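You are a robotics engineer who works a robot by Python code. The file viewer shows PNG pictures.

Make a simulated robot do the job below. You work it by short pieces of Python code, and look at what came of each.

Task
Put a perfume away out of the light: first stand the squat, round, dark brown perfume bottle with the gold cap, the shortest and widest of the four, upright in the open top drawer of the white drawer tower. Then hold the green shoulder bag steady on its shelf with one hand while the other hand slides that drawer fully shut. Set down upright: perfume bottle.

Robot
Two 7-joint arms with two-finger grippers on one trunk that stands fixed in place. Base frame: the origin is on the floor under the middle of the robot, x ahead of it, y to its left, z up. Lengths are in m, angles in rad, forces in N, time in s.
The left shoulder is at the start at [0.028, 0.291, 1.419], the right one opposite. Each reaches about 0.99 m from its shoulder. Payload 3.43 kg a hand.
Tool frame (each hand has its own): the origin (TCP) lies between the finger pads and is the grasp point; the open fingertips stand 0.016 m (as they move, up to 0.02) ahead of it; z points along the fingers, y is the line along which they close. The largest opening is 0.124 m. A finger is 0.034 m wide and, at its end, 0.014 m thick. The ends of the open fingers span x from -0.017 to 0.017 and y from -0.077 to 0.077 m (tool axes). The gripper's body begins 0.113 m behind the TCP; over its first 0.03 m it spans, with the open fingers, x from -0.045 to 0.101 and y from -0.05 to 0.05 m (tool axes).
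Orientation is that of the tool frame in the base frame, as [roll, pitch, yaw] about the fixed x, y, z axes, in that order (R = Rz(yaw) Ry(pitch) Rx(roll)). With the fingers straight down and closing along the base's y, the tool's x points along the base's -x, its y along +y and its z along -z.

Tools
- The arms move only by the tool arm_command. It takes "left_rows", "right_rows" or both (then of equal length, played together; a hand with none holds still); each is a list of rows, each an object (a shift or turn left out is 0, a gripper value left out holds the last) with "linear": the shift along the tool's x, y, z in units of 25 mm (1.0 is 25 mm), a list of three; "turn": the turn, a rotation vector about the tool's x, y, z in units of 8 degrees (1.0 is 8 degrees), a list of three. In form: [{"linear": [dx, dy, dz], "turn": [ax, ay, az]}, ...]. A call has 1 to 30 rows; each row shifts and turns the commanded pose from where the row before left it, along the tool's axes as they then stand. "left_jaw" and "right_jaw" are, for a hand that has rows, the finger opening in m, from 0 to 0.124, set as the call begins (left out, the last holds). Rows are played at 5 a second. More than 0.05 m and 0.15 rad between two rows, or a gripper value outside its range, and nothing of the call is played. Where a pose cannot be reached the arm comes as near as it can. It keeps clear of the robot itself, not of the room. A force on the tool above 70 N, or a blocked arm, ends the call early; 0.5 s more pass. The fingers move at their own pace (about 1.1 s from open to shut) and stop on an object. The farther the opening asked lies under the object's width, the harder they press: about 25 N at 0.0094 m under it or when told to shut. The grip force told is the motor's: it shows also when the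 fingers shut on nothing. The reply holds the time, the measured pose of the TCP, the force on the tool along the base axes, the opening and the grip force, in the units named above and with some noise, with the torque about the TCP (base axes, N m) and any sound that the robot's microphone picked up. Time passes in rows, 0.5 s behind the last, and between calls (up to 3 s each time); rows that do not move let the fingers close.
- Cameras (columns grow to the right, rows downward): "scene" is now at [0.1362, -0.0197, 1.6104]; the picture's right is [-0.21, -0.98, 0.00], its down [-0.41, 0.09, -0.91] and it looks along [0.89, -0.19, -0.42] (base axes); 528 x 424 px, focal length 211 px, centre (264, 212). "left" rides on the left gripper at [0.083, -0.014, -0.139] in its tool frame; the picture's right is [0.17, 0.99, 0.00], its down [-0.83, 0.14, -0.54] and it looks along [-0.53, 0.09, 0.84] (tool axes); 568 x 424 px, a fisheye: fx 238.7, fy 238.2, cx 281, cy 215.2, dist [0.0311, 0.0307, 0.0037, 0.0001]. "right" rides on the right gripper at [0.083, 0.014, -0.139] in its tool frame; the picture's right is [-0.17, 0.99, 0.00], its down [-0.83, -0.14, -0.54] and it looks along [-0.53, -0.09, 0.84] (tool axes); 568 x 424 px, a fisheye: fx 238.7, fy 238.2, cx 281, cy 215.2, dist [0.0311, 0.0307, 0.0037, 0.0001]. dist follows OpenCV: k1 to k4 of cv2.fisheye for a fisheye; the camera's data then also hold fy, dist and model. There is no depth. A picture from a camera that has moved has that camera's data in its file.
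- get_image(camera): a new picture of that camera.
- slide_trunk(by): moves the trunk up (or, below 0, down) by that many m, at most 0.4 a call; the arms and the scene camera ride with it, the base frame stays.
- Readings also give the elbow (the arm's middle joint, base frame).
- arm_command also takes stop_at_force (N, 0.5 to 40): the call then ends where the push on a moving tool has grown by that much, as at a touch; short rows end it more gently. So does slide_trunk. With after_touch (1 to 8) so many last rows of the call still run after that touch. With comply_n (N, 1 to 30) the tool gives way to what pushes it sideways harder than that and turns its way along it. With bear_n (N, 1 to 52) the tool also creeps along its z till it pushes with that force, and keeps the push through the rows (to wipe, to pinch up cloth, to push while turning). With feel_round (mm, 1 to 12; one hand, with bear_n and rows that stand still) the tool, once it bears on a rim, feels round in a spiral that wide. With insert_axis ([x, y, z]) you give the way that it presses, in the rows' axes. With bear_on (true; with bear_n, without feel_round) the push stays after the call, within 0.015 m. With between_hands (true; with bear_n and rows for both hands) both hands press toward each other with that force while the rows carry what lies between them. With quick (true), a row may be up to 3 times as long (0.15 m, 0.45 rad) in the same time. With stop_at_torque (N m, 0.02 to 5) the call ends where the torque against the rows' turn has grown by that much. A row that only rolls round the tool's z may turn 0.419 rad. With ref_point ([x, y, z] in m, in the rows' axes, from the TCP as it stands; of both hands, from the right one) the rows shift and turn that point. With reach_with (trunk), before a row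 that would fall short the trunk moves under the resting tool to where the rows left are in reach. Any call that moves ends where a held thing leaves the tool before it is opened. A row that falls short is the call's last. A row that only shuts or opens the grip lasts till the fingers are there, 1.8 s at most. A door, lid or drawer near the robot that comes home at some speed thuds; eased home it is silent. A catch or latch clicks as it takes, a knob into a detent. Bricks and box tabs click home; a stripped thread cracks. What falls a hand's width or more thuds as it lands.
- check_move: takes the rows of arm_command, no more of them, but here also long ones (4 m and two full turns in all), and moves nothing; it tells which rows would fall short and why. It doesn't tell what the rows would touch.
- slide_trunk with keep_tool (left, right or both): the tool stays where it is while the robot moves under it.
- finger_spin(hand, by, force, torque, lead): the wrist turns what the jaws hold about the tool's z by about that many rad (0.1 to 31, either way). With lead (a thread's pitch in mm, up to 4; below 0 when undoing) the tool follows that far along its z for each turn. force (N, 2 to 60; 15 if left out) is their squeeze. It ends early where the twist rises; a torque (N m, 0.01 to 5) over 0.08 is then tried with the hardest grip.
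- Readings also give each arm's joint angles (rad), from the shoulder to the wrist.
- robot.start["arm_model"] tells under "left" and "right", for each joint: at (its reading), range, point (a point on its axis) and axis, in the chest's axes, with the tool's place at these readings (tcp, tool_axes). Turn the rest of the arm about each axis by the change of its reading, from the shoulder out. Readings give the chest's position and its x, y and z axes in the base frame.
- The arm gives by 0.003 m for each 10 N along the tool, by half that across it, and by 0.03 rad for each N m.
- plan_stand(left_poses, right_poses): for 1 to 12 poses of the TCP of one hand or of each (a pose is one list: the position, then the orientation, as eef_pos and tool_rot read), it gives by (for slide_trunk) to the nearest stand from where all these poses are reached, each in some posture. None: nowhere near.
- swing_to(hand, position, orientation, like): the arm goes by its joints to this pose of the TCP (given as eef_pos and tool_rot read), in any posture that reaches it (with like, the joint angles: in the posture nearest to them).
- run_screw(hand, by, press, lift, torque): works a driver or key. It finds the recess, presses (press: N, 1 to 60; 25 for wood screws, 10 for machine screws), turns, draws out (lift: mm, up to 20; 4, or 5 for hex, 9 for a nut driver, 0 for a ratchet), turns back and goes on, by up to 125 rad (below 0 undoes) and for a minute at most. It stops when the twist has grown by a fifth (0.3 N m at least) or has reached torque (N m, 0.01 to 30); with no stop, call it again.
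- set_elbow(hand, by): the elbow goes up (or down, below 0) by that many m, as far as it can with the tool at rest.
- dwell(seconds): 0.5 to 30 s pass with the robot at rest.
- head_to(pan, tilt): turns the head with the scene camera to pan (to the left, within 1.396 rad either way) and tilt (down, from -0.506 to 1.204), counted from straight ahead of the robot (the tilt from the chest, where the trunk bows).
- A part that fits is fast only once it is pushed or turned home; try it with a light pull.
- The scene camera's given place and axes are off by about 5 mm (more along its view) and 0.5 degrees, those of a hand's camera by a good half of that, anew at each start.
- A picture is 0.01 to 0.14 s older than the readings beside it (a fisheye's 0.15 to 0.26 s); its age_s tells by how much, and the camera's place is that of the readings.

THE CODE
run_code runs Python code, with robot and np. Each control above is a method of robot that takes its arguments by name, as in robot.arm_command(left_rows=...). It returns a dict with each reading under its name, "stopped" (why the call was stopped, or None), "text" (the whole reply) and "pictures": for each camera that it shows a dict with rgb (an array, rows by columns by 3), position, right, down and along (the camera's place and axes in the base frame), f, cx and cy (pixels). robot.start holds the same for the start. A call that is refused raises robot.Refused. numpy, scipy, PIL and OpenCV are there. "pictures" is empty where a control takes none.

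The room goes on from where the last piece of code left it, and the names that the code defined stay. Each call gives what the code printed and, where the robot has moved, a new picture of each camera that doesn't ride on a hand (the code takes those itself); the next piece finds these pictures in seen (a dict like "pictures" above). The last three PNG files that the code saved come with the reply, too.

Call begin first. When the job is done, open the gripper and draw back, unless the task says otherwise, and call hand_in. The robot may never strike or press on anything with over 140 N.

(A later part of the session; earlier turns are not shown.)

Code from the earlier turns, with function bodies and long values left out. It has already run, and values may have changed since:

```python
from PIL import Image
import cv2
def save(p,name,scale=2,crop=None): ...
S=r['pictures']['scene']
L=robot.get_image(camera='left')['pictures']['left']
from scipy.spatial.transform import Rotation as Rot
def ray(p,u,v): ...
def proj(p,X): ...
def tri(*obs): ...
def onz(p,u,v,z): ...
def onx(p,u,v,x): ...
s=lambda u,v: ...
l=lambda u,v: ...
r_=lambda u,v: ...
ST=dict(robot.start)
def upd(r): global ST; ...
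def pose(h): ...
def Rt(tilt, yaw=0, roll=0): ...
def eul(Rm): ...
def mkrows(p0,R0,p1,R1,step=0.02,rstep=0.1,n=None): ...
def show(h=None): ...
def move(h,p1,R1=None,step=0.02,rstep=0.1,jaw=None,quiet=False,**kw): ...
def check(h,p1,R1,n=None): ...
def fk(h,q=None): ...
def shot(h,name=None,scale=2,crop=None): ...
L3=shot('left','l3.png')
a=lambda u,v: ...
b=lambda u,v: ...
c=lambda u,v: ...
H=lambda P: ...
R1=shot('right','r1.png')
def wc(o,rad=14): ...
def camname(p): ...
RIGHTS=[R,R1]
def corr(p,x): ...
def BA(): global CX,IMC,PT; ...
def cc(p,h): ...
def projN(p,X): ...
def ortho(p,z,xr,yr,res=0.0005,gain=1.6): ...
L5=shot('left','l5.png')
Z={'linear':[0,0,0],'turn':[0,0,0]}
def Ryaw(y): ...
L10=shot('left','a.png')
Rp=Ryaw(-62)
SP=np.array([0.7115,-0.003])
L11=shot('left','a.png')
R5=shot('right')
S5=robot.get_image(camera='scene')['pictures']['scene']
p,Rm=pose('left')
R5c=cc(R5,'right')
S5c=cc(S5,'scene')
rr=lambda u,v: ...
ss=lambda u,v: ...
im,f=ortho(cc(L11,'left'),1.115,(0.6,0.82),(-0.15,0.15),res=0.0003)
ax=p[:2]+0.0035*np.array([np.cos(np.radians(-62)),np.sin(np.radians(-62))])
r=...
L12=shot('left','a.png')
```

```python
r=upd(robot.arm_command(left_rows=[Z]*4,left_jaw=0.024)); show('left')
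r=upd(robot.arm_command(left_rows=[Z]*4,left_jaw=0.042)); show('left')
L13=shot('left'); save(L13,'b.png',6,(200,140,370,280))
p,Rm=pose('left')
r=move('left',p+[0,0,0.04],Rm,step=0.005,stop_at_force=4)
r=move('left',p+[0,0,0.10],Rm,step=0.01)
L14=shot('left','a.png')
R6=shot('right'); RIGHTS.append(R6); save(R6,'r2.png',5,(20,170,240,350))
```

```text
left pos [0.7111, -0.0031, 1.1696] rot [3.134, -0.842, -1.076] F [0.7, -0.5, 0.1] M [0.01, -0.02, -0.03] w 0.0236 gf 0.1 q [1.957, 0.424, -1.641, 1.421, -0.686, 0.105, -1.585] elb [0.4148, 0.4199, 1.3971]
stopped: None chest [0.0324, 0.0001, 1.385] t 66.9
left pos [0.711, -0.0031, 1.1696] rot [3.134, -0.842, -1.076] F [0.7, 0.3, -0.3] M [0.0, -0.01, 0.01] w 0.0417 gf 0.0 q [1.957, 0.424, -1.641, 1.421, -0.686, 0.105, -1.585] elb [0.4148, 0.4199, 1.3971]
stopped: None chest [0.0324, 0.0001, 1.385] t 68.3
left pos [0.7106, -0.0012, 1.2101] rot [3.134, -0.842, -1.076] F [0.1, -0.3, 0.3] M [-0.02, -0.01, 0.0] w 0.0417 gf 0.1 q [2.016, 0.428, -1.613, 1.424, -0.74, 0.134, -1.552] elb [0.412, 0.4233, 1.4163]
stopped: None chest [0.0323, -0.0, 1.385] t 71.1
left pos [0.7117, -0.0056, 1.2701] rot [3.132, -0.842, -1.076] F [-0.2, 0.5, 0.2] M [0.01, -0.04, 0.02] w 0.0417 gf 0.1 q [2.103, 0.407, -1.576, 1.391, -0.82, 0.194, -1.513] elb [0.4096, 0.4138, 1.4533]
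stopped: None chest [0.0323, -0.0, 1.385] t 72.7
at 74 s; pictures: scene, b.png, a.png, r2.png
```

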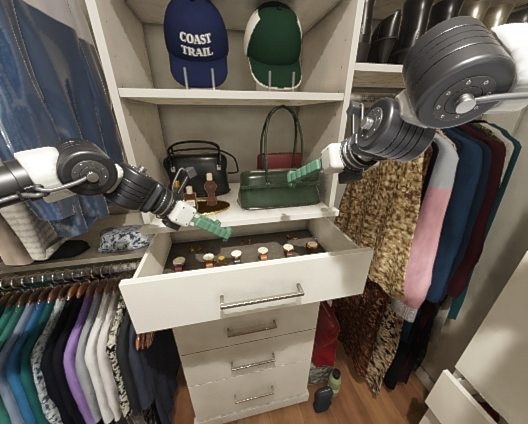

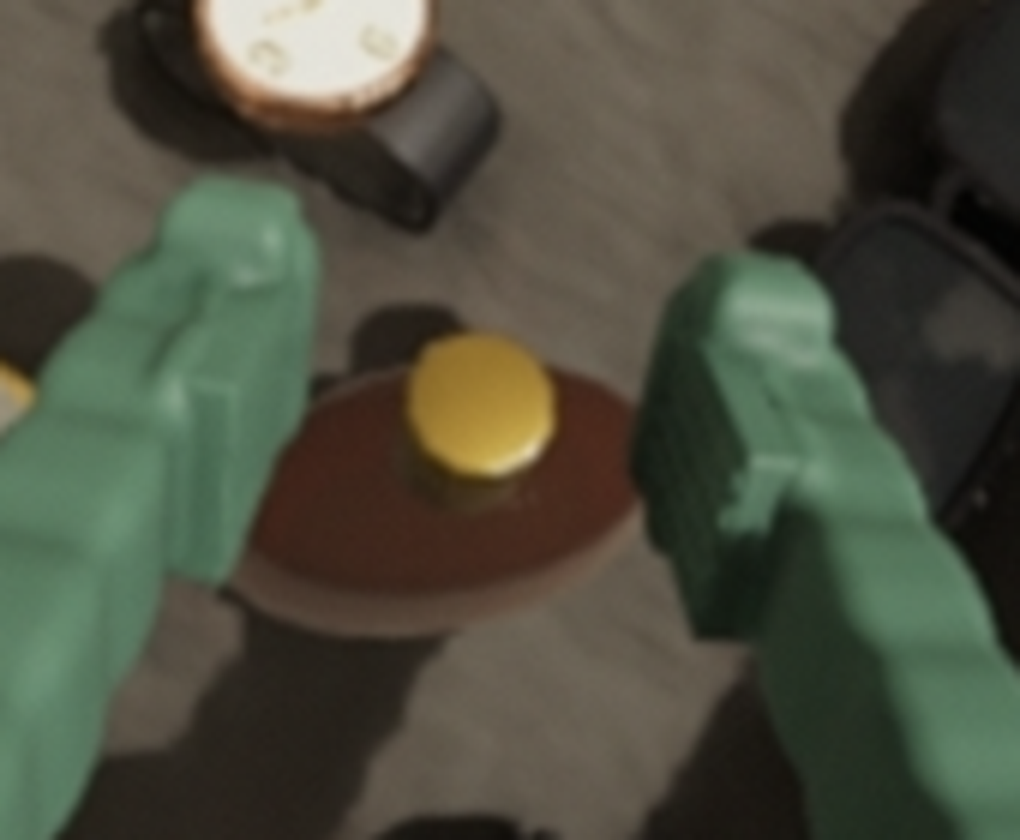

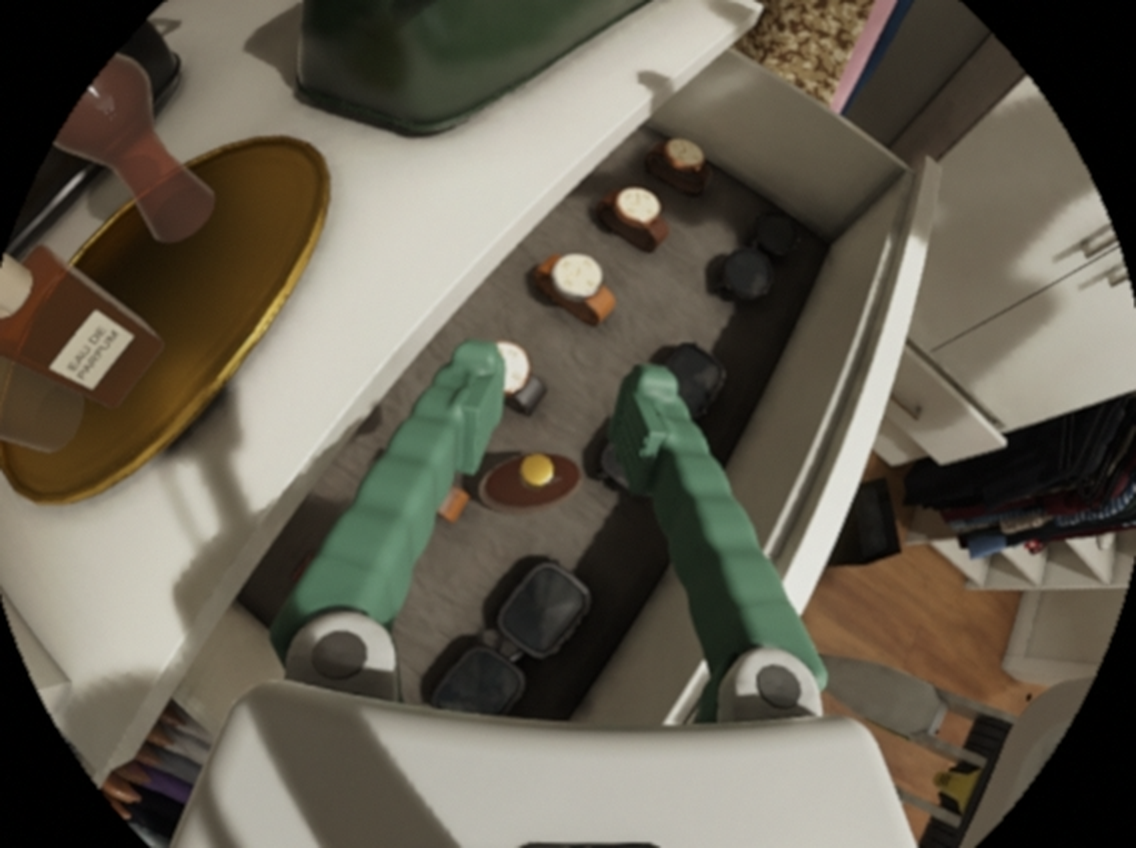

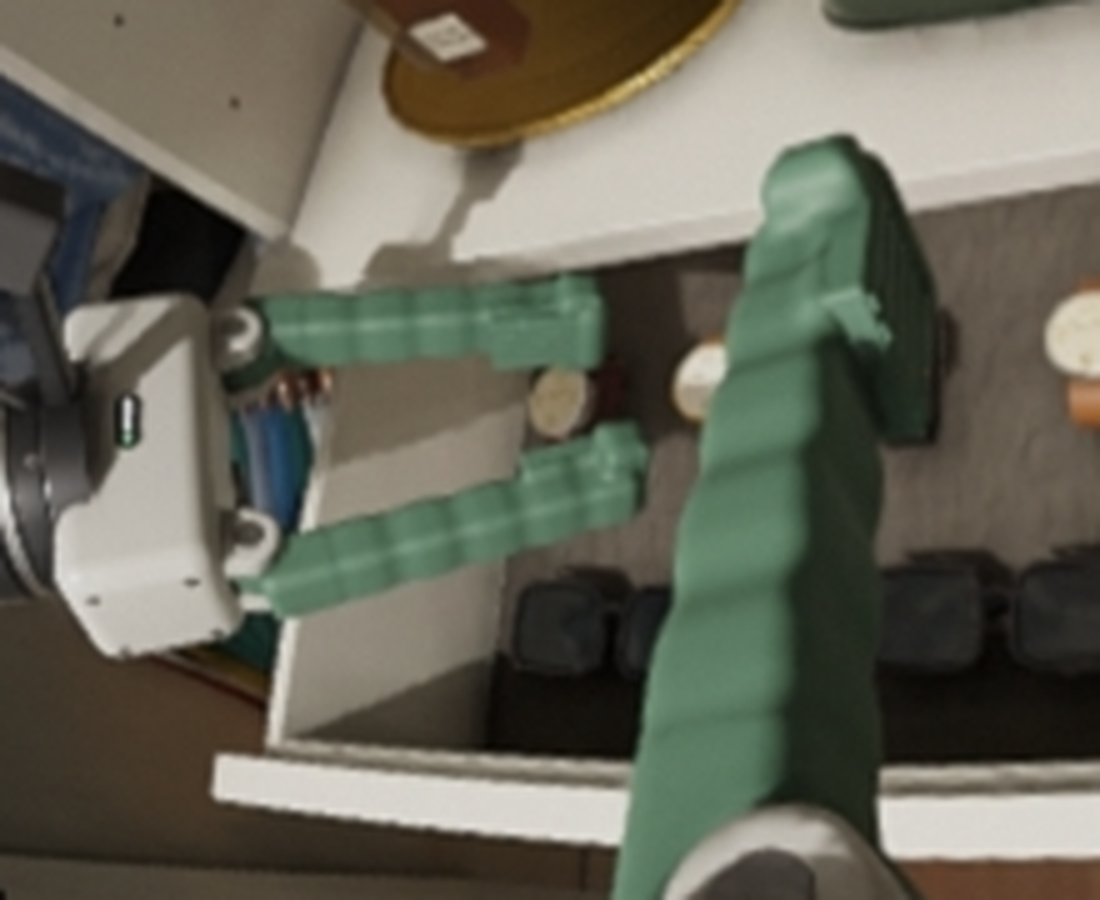

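```python
r=move('left',[0.70,0.0,1.38],Rp,step=0.015,jaw=0.10)
check('left',[0.72,-0.01,1.42],Rt(72,-42))
r=move('left',[0.72,-0.01,1.42],Rt(72,-42),rstep=0.08)
print(fk('left')[0])
L15=shot('left','a.png')
S6=robot.get_image(camera='scene')['pictures']['scene']; save(S6,'s.png',8,(220,90,350,220))
```

```text
left pos [0.6983, 0.0006, 1.3785] rot [3.138, -0.839, -1.08] F [-0.1, 0.3, 0.6] M [0.0, 0.01, 0.0] w 0.0998 gf 0.1 q [2.271, 0.386, -1.518, 1.33, -0.962, 0.309, -1.464] elb [0.3955, 0.4062, 1.5129]
stopped: None chest [0.0322, 0.0001, 1.385] t 75.8
every row is in reach
left pos [0.7197, -0.0104, 1.4215] rot [-3.138, -1.261, -0.736] F [0.2, -0.6, 0.8] M [0.0, -0.03, -0.05] w 0.0998 gf 0.0 q [2.169, 0.513, -1.452, 1.703, -0.646, -0.33, -1.18] elb [0.3919, 0.4529, 1.4639]
stopped: None chest [0.0352, -0.0002, 1.3795] t 77.7
[[ 0.054   0.2159  1.3727]
 [ 0.054   0.2908  1.3727]
 [ 0.1515  0.3474  1.3977]
 [ 0.3929  0.4519  1.4638]
 [ 0.5117  0.2102  1.5282]
 [ 0.5473  0.1461  1.4956]
 [ 0.5863  0.1112  1.4788]
 [ 0.7212 -0.0094  1.4209]]
at 78 s; pictures: scene, a.png, s.png
```

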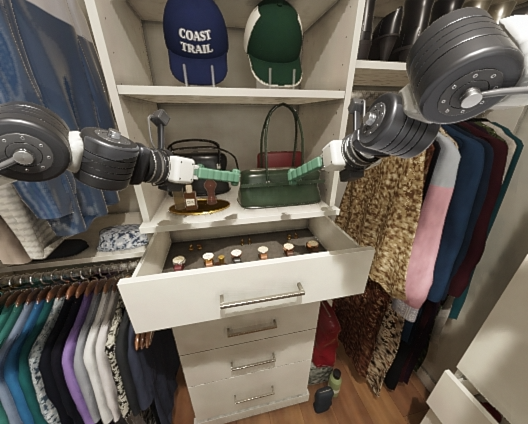

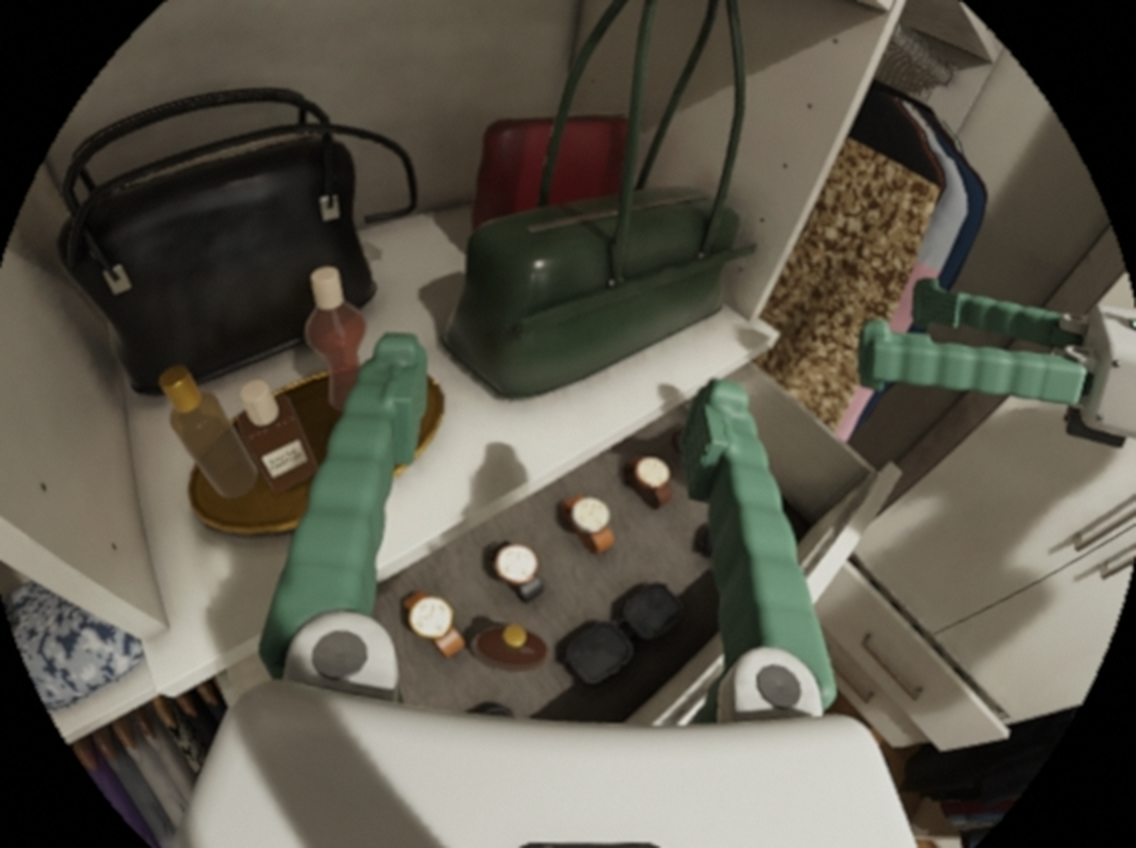

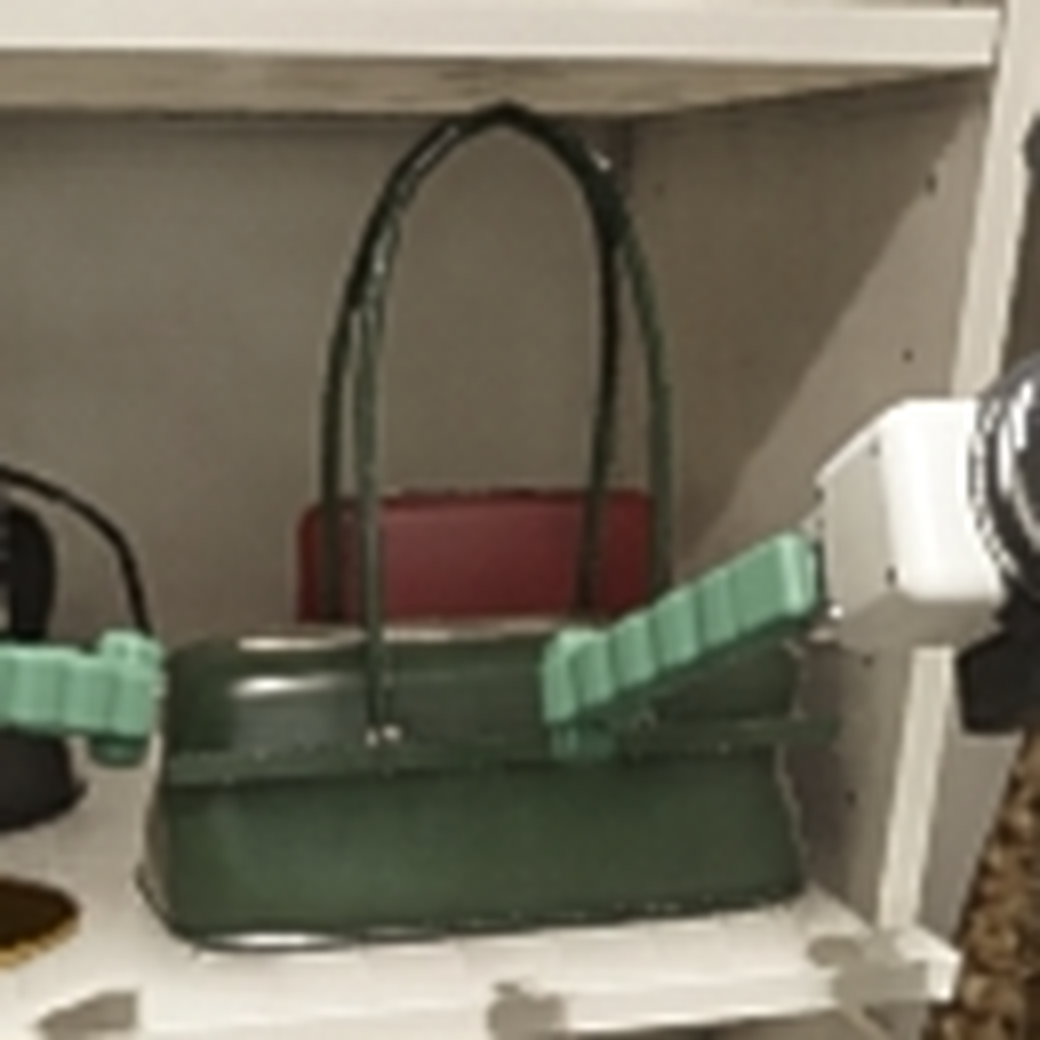

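```python
L15c=cc(L15,'left');R1c=cc(R1,'right');S6c=cc(S6,'scene');L5c=cc(L5,'left');L3c=cc(L3,'left');L10c=cc(L10,'left')
A=H(L15c);B=H(R1c);C=lambda u,v:(S6c,220+u/8-.5,90+v/8-.5)
def curve(o1,poly2):
    best=None
    for (p,u0,v0),(_,u1,v1) in zip(poly2[:-1],poly2[1:]):
        for t in np.linspace(0,1,30):
            X,e=tri(o1,(p,u0+(u1-u0)*t,v0+(v1-v0)*t))
            if best is None or e[0]<best[1][0]: best=(X,e)
    return best
FRl=[A(703,256),A(712,228),A(722,190),A(733,145),A(741,100),A(739,50),A(733,5)]
for uv in [(590,205),(587,160),(583,130),(577,85),(570,45),(562,5)]:
    X,e=curve(B(*uv),FRl);print('FR',X,e,(proj(S6c,X)+.5-[220,90])*8)
FLl=[A(616,280),A(622,240),A(629,190),A(634,140),A(638,80),A(644,30),A(650,0)]
for uv in [(415,240),(395,200),(372,150),(352,100),(338,50),(333,10)]:
    X,e=curve(B(*uv),FLl);print('FL',X,e,(proj(S6c,X)+.5-[220,90])*8)
BLl=[A(543,205),A(551,160),A(560,115),A(577,65),A(600,25),A(620,0)]
for uv in [(425,160),(400,110),(375,60),(355,10)]:
    X,e=curve(B(*uv),BLl);print('BL',X,e,(proj(S6c,X)+.5-[220,90])*8)
print('zipL',tri(A(531,229),B(357,204),H(L5c)(852,231),H(L3c)(827,241)))
print('zipR',tri(A(700,198),B(650,143)))
print('bandL',tri(A(517,327),B(323,297),H(L5c)(787,362)))
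print('bandR',tri(A(755,247),B(721,223),H(L5c)(1061,329)))
print('bottom FL',tri(A(512,397),B(378,350)))
print('bottom BL',tri(A(444,341),H(L5c)(672,275)))
```

```text
FR [ 0.8471 -0.2959  1.368 ] [0.0, 0.0] [652.5163 686.4412]
FR [ 0.8513 -0.2981  1.4001] [0.0003, 0.0003] [659.8848 609.6637]
FR [ 0.8535 -0.2984  1.4206] [0.0001, 0.0001] [662.4582 559.8575]
FR [ 0.8569 -0.2989  1.4485] [0.0002, 0.0002] [665.9702 490.4799]
FR [ 0.8604 -0.2985  1.472 ] [0.0002, 0.0002] [666.6967 430.684 ]
FR [ 0.8644 -0.2978  1.4937] [0.0003, 0.0003] [665.8181 374.0169]
FL [ 0.8447 -0.1751  1.3701] [0.0002, 0.0002] [380.6409 697.2665]
FL [ 0.8479 -0.174   1.404 ] [0.0001, 0.0001] [377.1789 614.2984]
FL [ 0.8526 -0.1731  1.4404] [0.0001, 0.0001] [373.3338 521.5778]
FL [ 0.8587 -0.173   1.4722] [0.0003, 0.0003] [370.5745 437.1207]
FL [ 0.8665 -0.1751  1.5008] [0.0001, 0.0001] [372.1847 358.9645]
FL [ 0.8733 -0.1795  1.521 ] [0.0001, 0.0001] [379.6858 302.7996]
BL [ 0.9382 -0.1752  1.3792] [0.0002, 0.0002] [336.4871 624.9985]
BL [ 0.9337 -0.1735  1.4286] [0.0, 0.0] [334.8007 517.4622]
BL [ 0.9272 -0.1728  1.4719] [0.0003, 0.0003] [336.1528 417.9742]
BL [ 0.9176 -0.1766  1.5101] [0.0002, 0.0002] [349.3851 325.0908]
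zipL (array([ 0.8914, -0.1265,  1.3835]), [0.0009, 0.0004, 0.0007, 0.0018])
zipR (array([ 0.9012, -0.3479,  1.3771]), [0.0005, 0.0005])
bandL (array([ 0.8405, -0.0861,  1.3448]), [0.0018, 0.0006, 0.0017])
bandR (array([ 0.8378, -0.384 ,  1.3478]), [0.0015, 0.0015, 0.0018])
bottom FL (array([ 0.8482, -0.0931,  1.2629]), [0.0014, 0.0014])
bottom BL (array([ 0.9443, -0.0852,  1.2573]), [0.0011, 0.0011])
at 78 s; pictures: none, as the robot has not moved
```

```python
Sc=cc(S,'scene');Lc=cc(L,'left')
sc=lambda u,v:(Sc,110+u/4-.5,90+v/4-.5)
print('handle2 L',tri(sc(475,982),H(Lc)(499,318)),'handle2 R',tri(sc(655,942),H(Lc)(421,313)))
for uv,y in(((475,982),0.0),((655,942),-0.2),((812,900),-0.402),((270,985),0.205)):
    o,d=ray(*sc(*uv));print(o+d*(y-o[1])/d[1])
p0,R0=pose('left')
for t,y in((55,-25),(60,-25),(65,-30)):
    Rq=Rt(t,y)
    rows=mkrows(p0,R0,[0.51,0.0,1.36],Rq,n=6)+mkrows(np.array([0.51,0.0,1.36]),Rq,[0.51,-0.04,1.195],Rq,n=6)+mkrows(np.array([0.51,-0.04,1.195]),Rq,[0.79,-0.04,1.195],Rq,n=8)
    print(t,y,robot.check_move(left_rows=rows)['text'])
check('right',[0.853,-0.2985,1.43],Rt(78))
```

```text
handle2 L (array([0.6006, 0.0134, 0.9503]), [0.0204, 0.0204]) handle2 R (array([ 0.6166, -0.1297,  0.9307]), [0.0329, 0.0329])
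[0.7746 0.     0.7201]
[ 0.7578 -0.2     0.7526]
[ 0.7862 -0.402   0.735 ]
[0.7731 0.205  0.7774]
55 -25 every row is in reach
60 -25 every row is in reach
65 -30 every row is in reach
every row is in reach
at 78 s; pictures: scene
```

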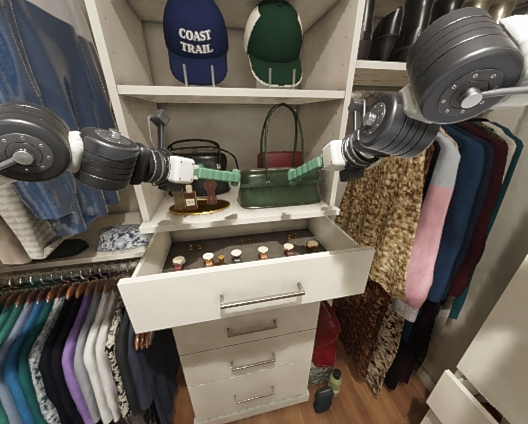

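```python
Rq=Rt(60,-20)
r=move('left',[0.52,0.0,1.37],Rq,step=0.02,jaw=0.004)
r=move('left',[0.52,-0.04,1.26],Rq,step=0.015)
r=move('left',[0.525,-0.04,1.202],Rq,step=0.005,stop_at_force=4)
print(fk('left')[0])
Rb=Rt(78); GB=np.array([0.853,-0.2985,1.432])
r=move('right',GB-0.07*Rb[:,2],Rb,step=0.015,jaw=0.05)
print(fk('right')[0])
L16=shot('left','a.png')
R7=shot('right','r2.png'); RIGHTS.append(R7)
```

```text
left pos [0.5224, 0.0023, 1.3688] rot [-3.138, -1.045, -0.351] F [-0.1, 0.5, 0.1] M [-0.01, -0.04, 0.01] w 0.004 gf 0.1 q [2.705, 0.213, -1.688, 2.262, -1.302, -0.405, 0.216] elb [0.3271, 0.342, 1.6409]
stopped: None chest [0.0344, 0.0005, 1.3818] t 81.0
left pos [0.5198, -0.0434, 1.2613] rot [-3.138, -1.045, -0.351] F [-0.5, 0.3, -0.2] M [-0.01, 0.0, -0.01] w 0.004 gf 0.1 q [2.599, -0.054, -1.888, 2.231, -1.281, -0.635, 0.445] elb [0.3538, 0.2387, 1.6122]
stopped: None chest [0.0337, -0.0014, 1.3818] t 83.1
left pos [0.5256, -0.0374, 1.2007] rot [-3.138, -1.049, -0.352] F [-0.6, -0.1, -0.6] M [0.0, 0.01, 0.0] w 0.004 gf 0.1 q [2.428, -0.086, -1.911, 2.227, -1.424, -0.792, 0.515] elb [0.3943, 0.2297, 1.541]
stopped: None chest [0.0379, -0.0001, 1.3752] t 86.0
[[ 0.0566  0.216   1.3682]
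 [ 0.0566  0.2909  1.3682]
 [ 0.1576  0.281   1.4233]
 [ 0.396   0.2277  1.5411]
 [ 0.2927  0.0169  1.3944]
 [ 0.325   0.0352  1.3233]
 [ 0.3699  0.019   1.2959]
 [ 0.5248 -0.0373  1.2014]]
right pos [0.7854, -0.2974, 1.4452] rot [3.131, -1.358, 0.007] F [0.5, -0.2, 1.9] M [-0.03, 0.0, -0.03] w 0.05 gf 0.0 q [2.539, 0.764, -1.923, 1.778, -0.744, -0.675, -0.756] elb [0.3049, -0.5354, 1.5314]
stopped: None chest [0.0375, -0.0001, 1.3757] t 88.3
[[ 0.0562 -0.2161  1.3687]
 [ 0.0562 -0.2911  1.3687]
 [ 0.1245 -0.3709  1.4166]
 [ 0.3071 -0.5355  1.5312]
 [ 0.4934 -0.3313  1.5458]
 [ 0.5471 -0.2972  1.4967]
 [ 0.6009 -0.2975  1.4851]
 [ 0.7866 -0.2984  1.445 ]]
at 89 s; pictures: scene, a.png, r2.png
```

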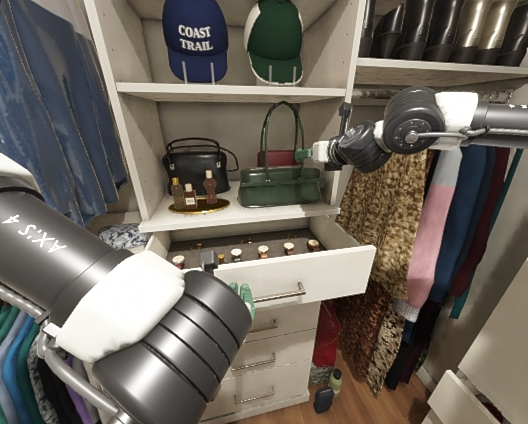

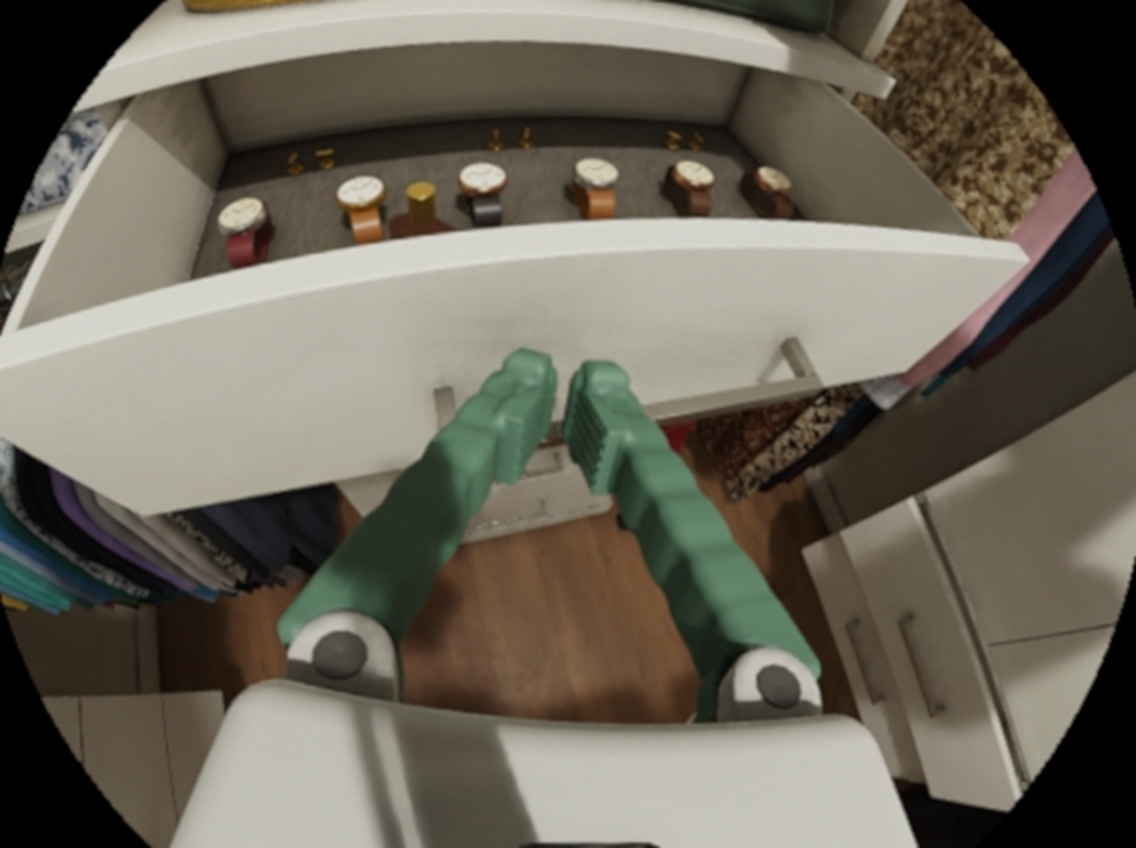

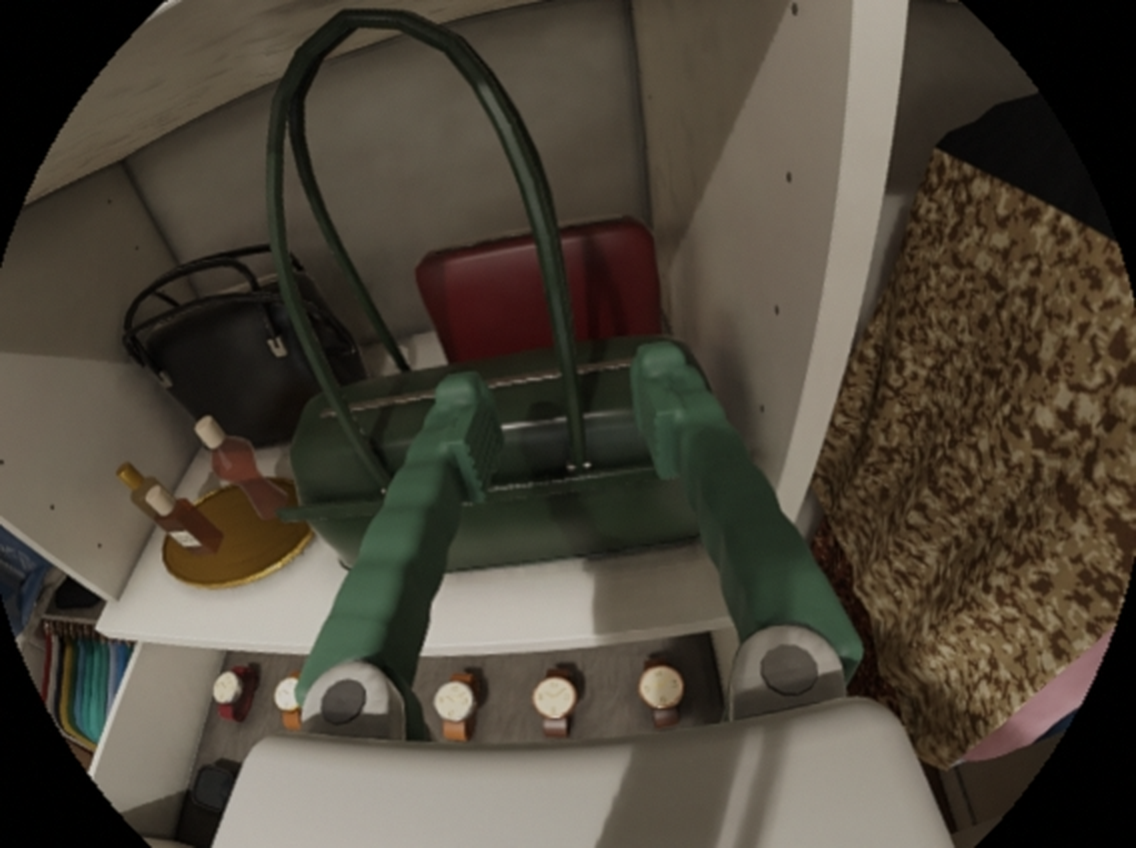

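```python
print([(proj(cc(R7,'right'),X)+.5)*2 for X in ([0.8535,-0.2984,1.4206],[0.8569,-0.2989,1.4485],[0.8471,-0.2959,1.368])])
r=move('right',GB,Rb,step=0.005,stop_at_force=3)
R8=shot('right','r2.png'); RIGHTS.append(R8); save(R8,'b.png',6,(200,140,370,280))
p,Rm=pose('right')
print([(proj(cc(R8,'right'),X)+.5-[200,140])*6 for X in (p,[0.855,-0.2986,1.432])])
```

```text
[array([568.0486, 362.6056]), array([559.3957, 309.9079]), array([578.661 , 446.2044])]
right pos [0.8516, -0.3004, 1.4322] rot [-3.122, -1.365, -0.016] F [-0.5, -0.5, 0.0] M [-0.01, -0.03, -0.02] w 0.05 gf 0.1 q [2.463, 0.677, -1.957, 1.546, -0.565, -0.592, -0.89] elb [0.3362, -0.5099, 1.5168]
stopped: None chest [0.0384, -0.0007, 1.3727] t 92.5
[array([499.969 , 432.0754]), array([483.9383, 415.3653])]
at 93 s; pictures: scene, r2.png, b.png
```

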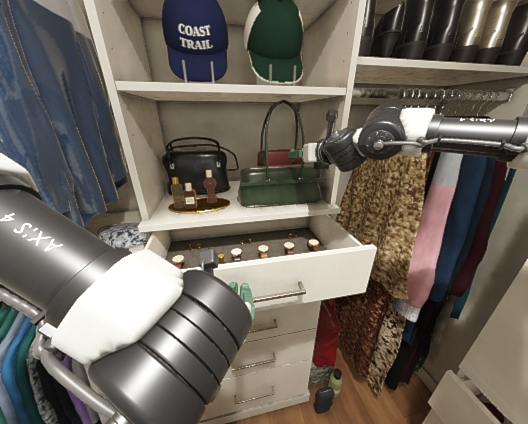

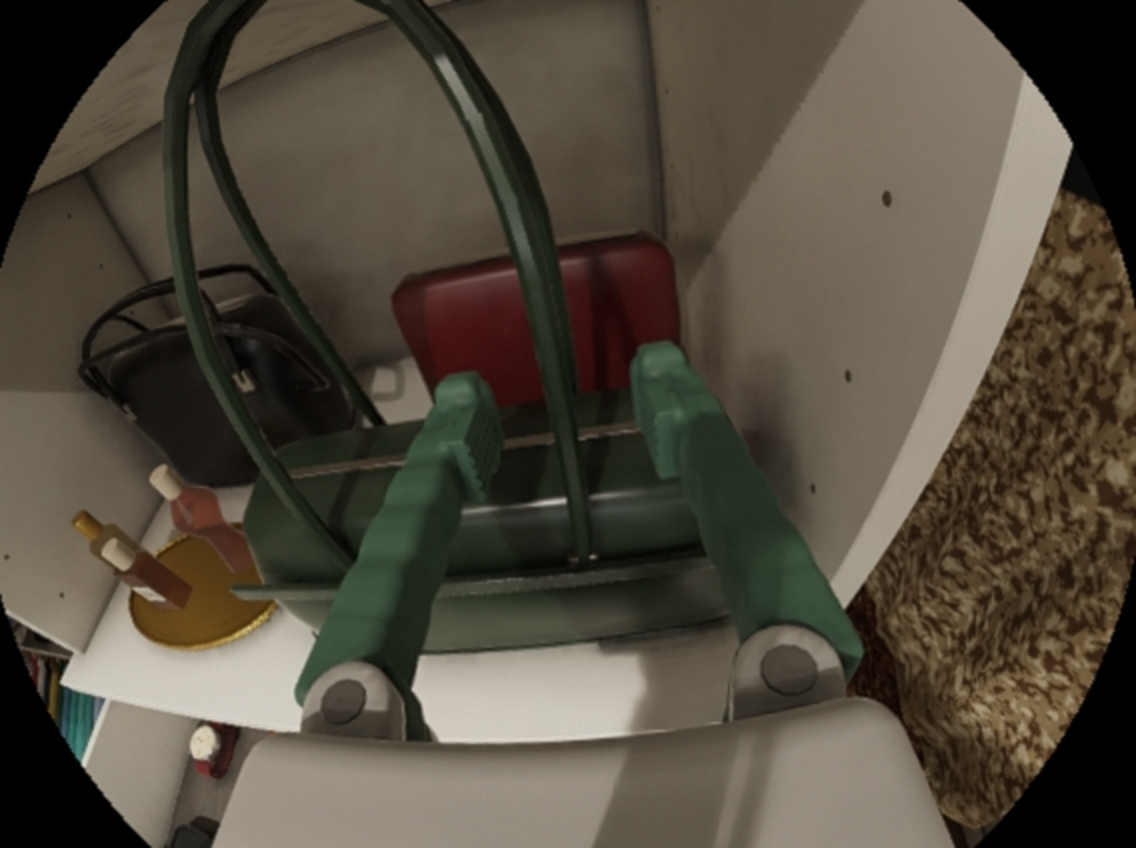

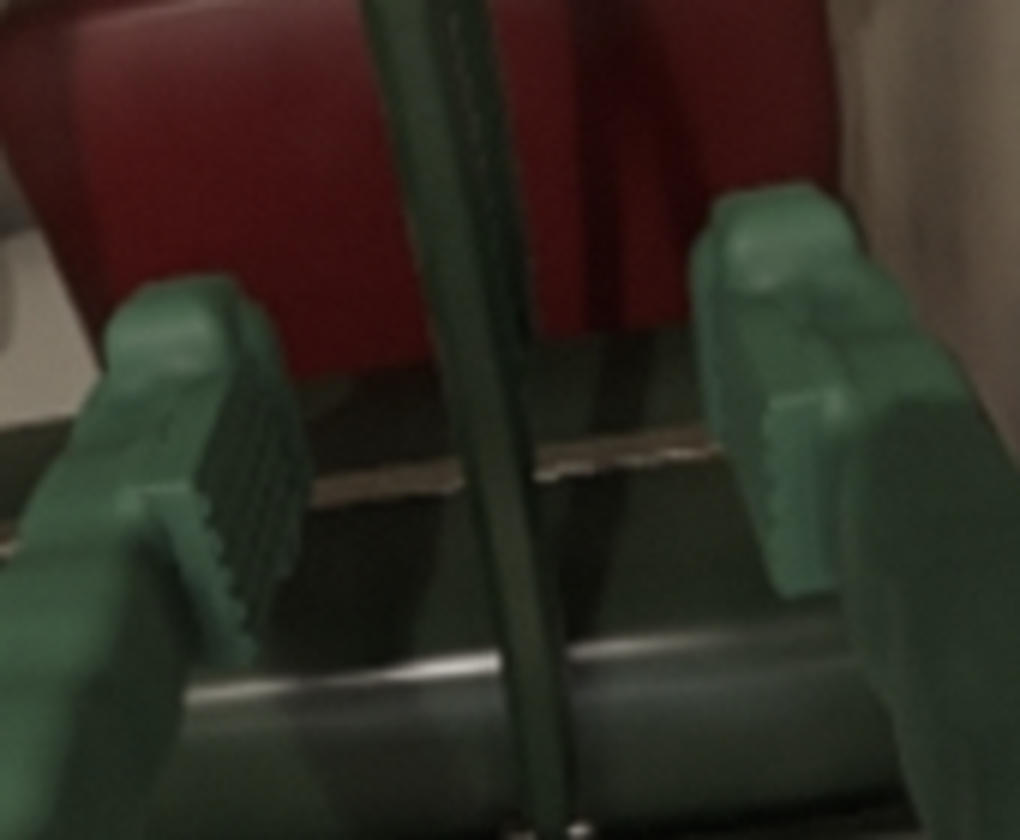

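```python
r=move('right',p+[0.002,0.0012,0],Rm,step=0.002)
r=upd(robot.arm_command(right_rows=[Z]*4,right_jaw=0.018)); show('right')
R9=shot('right'); RIGHTS.append(R9); save(R9,'a.png',6,(200,140,370,280))
r=upd(robot.arm_command(right_rows=[Z]*7,right_jaw=0.0)); show('right')
R10=shot('right','r2.png'); RIGHTS.append(R10); save(R10,'b.png',6,(200,140,370,280))
```

```text
right pos [0.8532, -0.2968, 1.4323] rot [-3.12, -1.368, -0.018] F [0.0, -0.1, -0.3] M [0.0, -0.01, 0.01] w 0.05 gf 0.1 q [2.459, 0.674, -1.957, 1.541, -0.564, -0.592, -0.892] elb [0.3371, -0.5104, 1.5149]
stopped: None chest [0.0383, -0.0005, 1.3727] t 93.7
right pos [0.8532, -0.2968, 1.4323] rot [-3.12, -1.368, -0.018] F [0.3, 0.6, -0.4] M [0.01, -0.01, -0.03] w 0.0181 gf 0.1 q [2.459, 0.674, -1.957, 1.539, -0.564, -0.592, -0.892] elb [0.3371, -0.5104, 1.5149]
stopped: None chest [0.0382, -0.0006, 1.3727] t 95.1
right pos [0.8533, -0.297, 1.4323] rot [-3.084, -1.364, -0.057] F [0.2, 0.0, -0.4] M [0.35, -0.05, -0.05] w 0.0026 gf 21.1 q [2.457, 0.674, -1.953, 1.539, -0.565, -0.592, -0.885] elb [0.3371, -0.5104, 1.5149]
stopped: None chest [0.0382, -0.0007, 1.3727] t 97.6
at 98 s; pictures: scene, a.png, r2.png, b.png
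```

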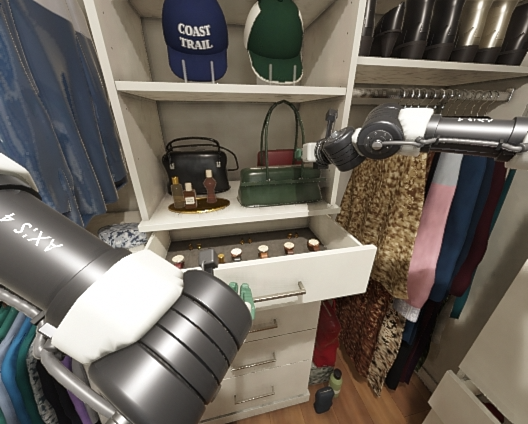

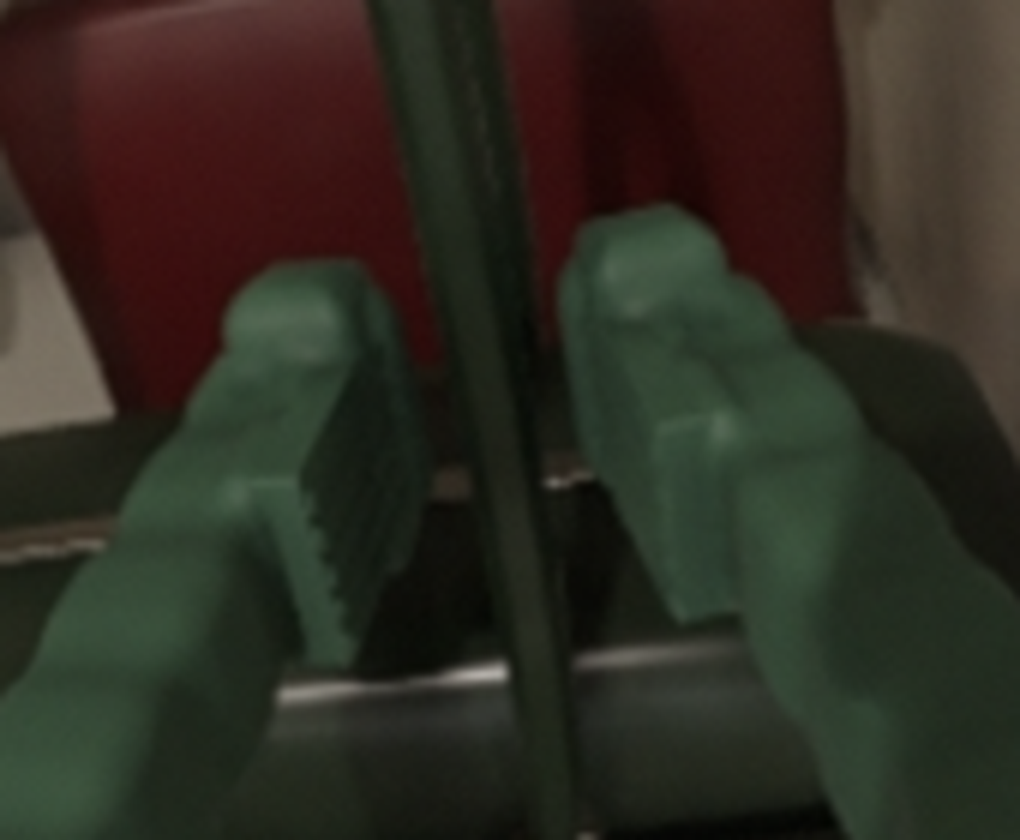

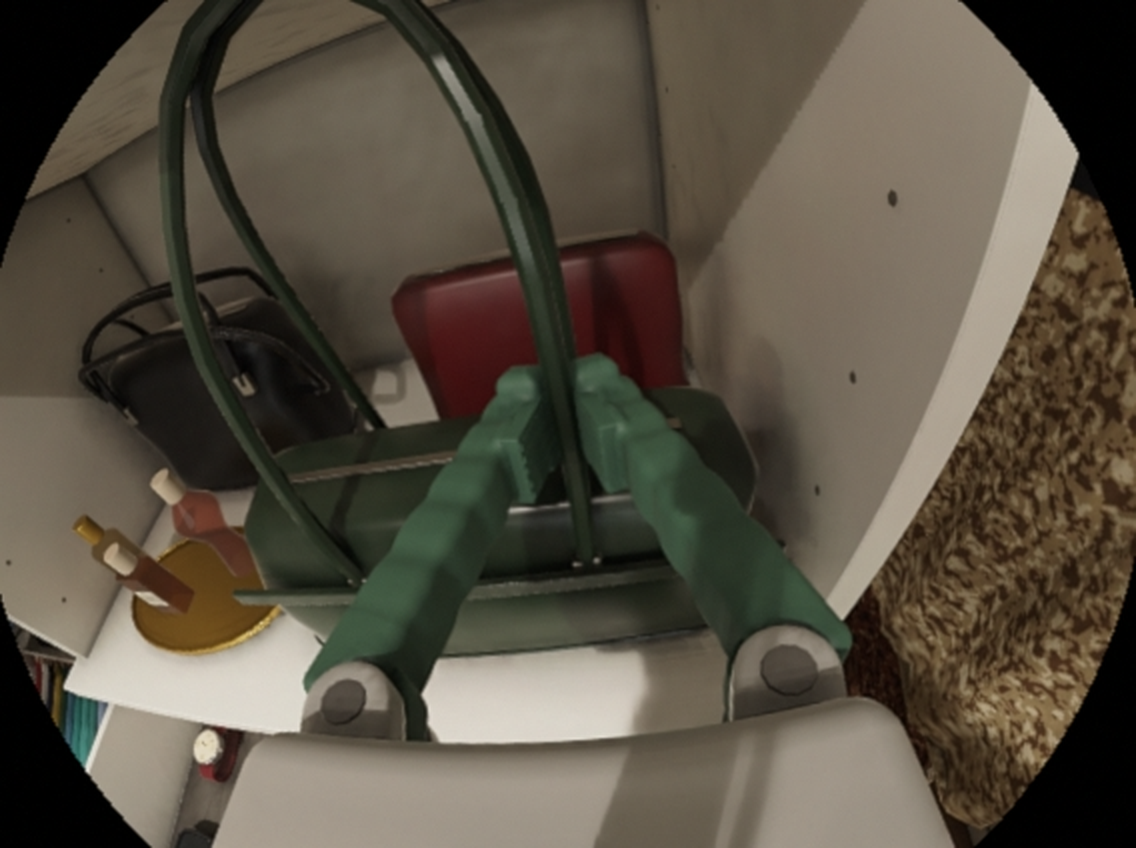

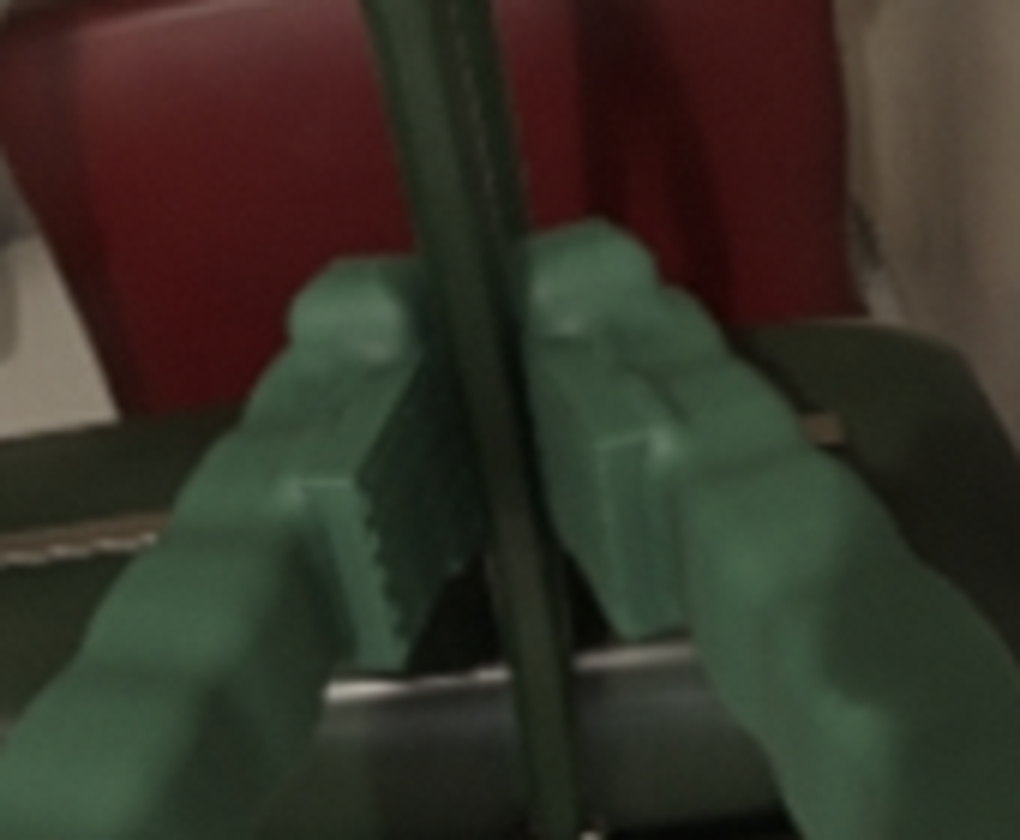

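```python
p,Rm=pose('right')
r=move('right',p,Rot.from_rotvec([0.012,0,0]).as_matrix()@Rm)
r=upd(robot.dwell(seconds=1.0)); show('right')
pl,Rl=pose('left')
r=move('left',[0.58,-0.04,1.2],Rq,step=0.003,stop_at_force=25)
r=upd(robot.dwell(seconds=0.6)); show()
L17=shot('left','a.png')
```

```text
right pos [0.8534, -0.297, 1.4323] rot [-3.058, -1.365, -0.08] F [-0.5, -0.1, 0.4] M [0.19, 0.01, -0.02] w 0.0026 gf 21.0 q [2.457, 0.674, -1.951, 1.539, -0.564, -0.592, -0.883] elb [0.3371, -0.5104, 1.5149]
stopped: None chest [0.0382, -0.0006, 1.3727] t 98.5
right pos [0.8534, -0.297, 1.4323] rot [-3.046, -1.365, -0.094] F [0.6, -0.2, 0.2] M [0.23, -0.01, -0.04] w 0.0026 gf 21.7 q [2.456, 0.674, -1.951, 1.539, -0.564, -0.592, -0.881] elb [0.3366, -0.5077, 1.5157]
stopped: None chest [0.0382, -0.0006, 1.3727] t 99.5
left pos [0.5786, -0.0384, 1.2007] rot [-3.136, -1.049, -0.352] F [-2.5, 0.0, -0.7] M [-0.01, 0.01, -0.02] w 0.0037 gf 0.2 q [2.428, 0.0, -2.002, 2.086, -1.122, -0.798, 0.18] elb [0.3983, 0.2617, 1.5421]
stopped: None chest [0.0356, -0.0001, 1.3768] t 103.7
left pos [0.5786, -0.0384, 1.2007] rot [-3.136, -1.049, -0.352] F [-2.7, -0.3, -0.9] M [-0.06, -0.02, 0.02] w 0.0037 gf 0.0 q [2.428, 0.0, -2.004, 2.086, -1.122, -0.798, 0.18] elb [0.3983, 0.2617, 1.5421]
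right pos [0.8532, -0.2972, 1.4322] rot [-3.036, -1.366, -0.099] F [0.4, -0.2, -1.0] M [0.31, -0.01, -0.04] w 0.0022 gf 20.6 q [2.442, 0.674, -1.957, 1.538, -0.553, -0.593, -0.883] elb [0.337, -0.5087, 1.5205]
stopped: None chest [0.0355, -0.0002, 1.3768] t 104.3
at 105 s; pictures: scene, a.png
```

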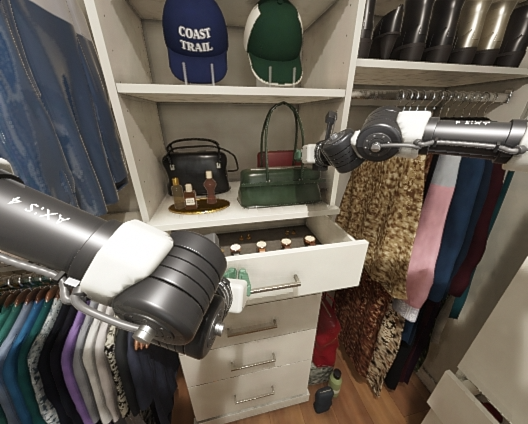

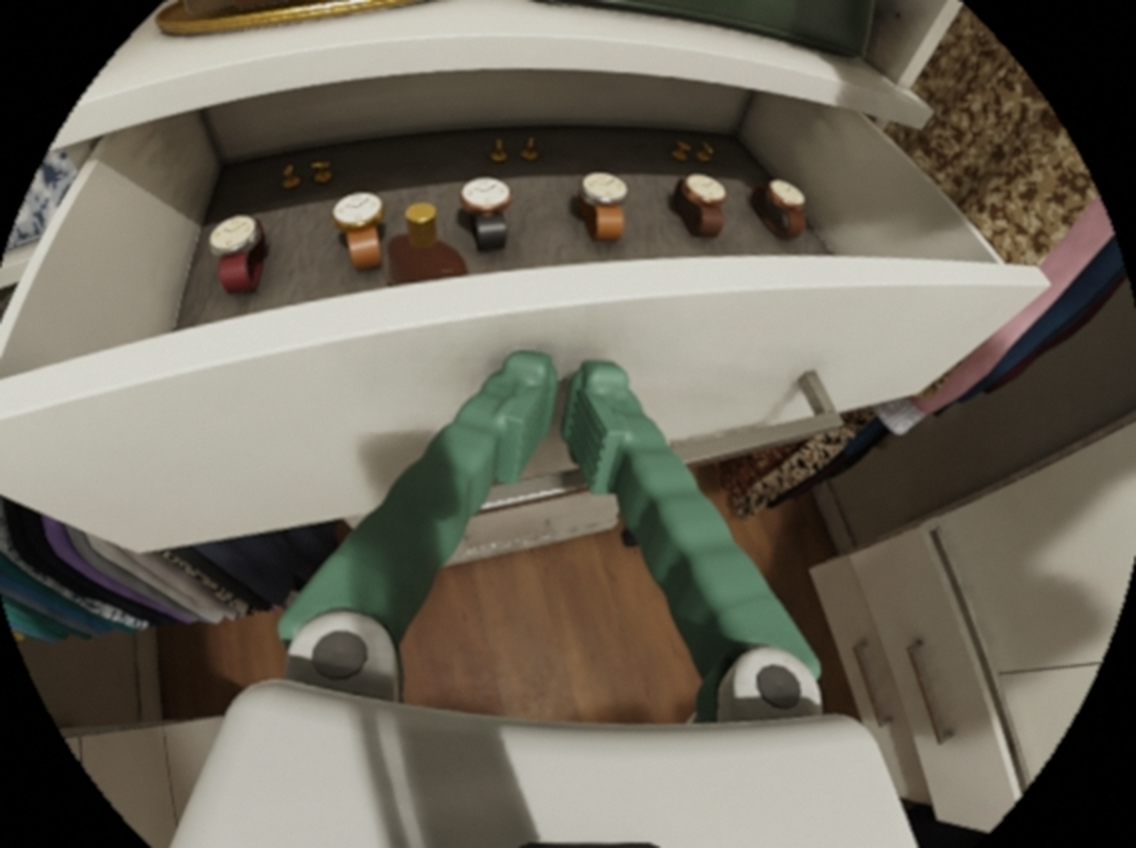

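```python
r=move('left',[0.70,-0.04,1.2],Rq,step=0.005,stop_at_force=12)
r=upd(robot.dwell(seconds=0.6)); show()
L18=shot('left','a.png')
R11=shot('right','r2.png'); RIGHTS.append(R11); save(R11,'b.png',6,(200,140,370,280))
```

```text
left pos [0.7003, -0.0431, 1.1995] rot [-3.138, -1.048, -0.358] F [-3.8, 0.9, -0.2] M [-0.05, -0.02, 0.01] w 0.0037 gf 0.1 q [2.351, 0.103, -2.066, 1.74, -0.723, -0.661, -0.37] elb [0.4126, 0.3039, 1.5106]
stopped: None chest [0.0372, 0.0006, 1.3745] t 110.3
left pos [0.7004, -0.0431, 1.1995] rot [-3.138, -1.048, -0.358] F [-3.1, 1.4, -0.5] M [-0.01, -0.02, 0.01] w 0.0037 gf 0.1 q [2.351, 0.103, -2.068, 1.74, -0.723, -0.661, -0.372] elb [0.4147, 0.3015, 1.5109]
right pos [0.8531, -0.2973, 1.4322] rot [-3.036, -1.366, -0.099] F [0.1, -1.6, -1.7] M [0.28, 0.0, -0.03] w 0.0022 gf 20.2 q [2.454, 0.675, -1.95, 1.539, -0.562, -0.592, -0.881] elb [0.3372, -0.5077, 1.5141]
stopped: None chest [0.0372, 0.0005, 1.3745] t 110.9
at 112 s; pictures: scene, a.png, r2.png, b.png
```

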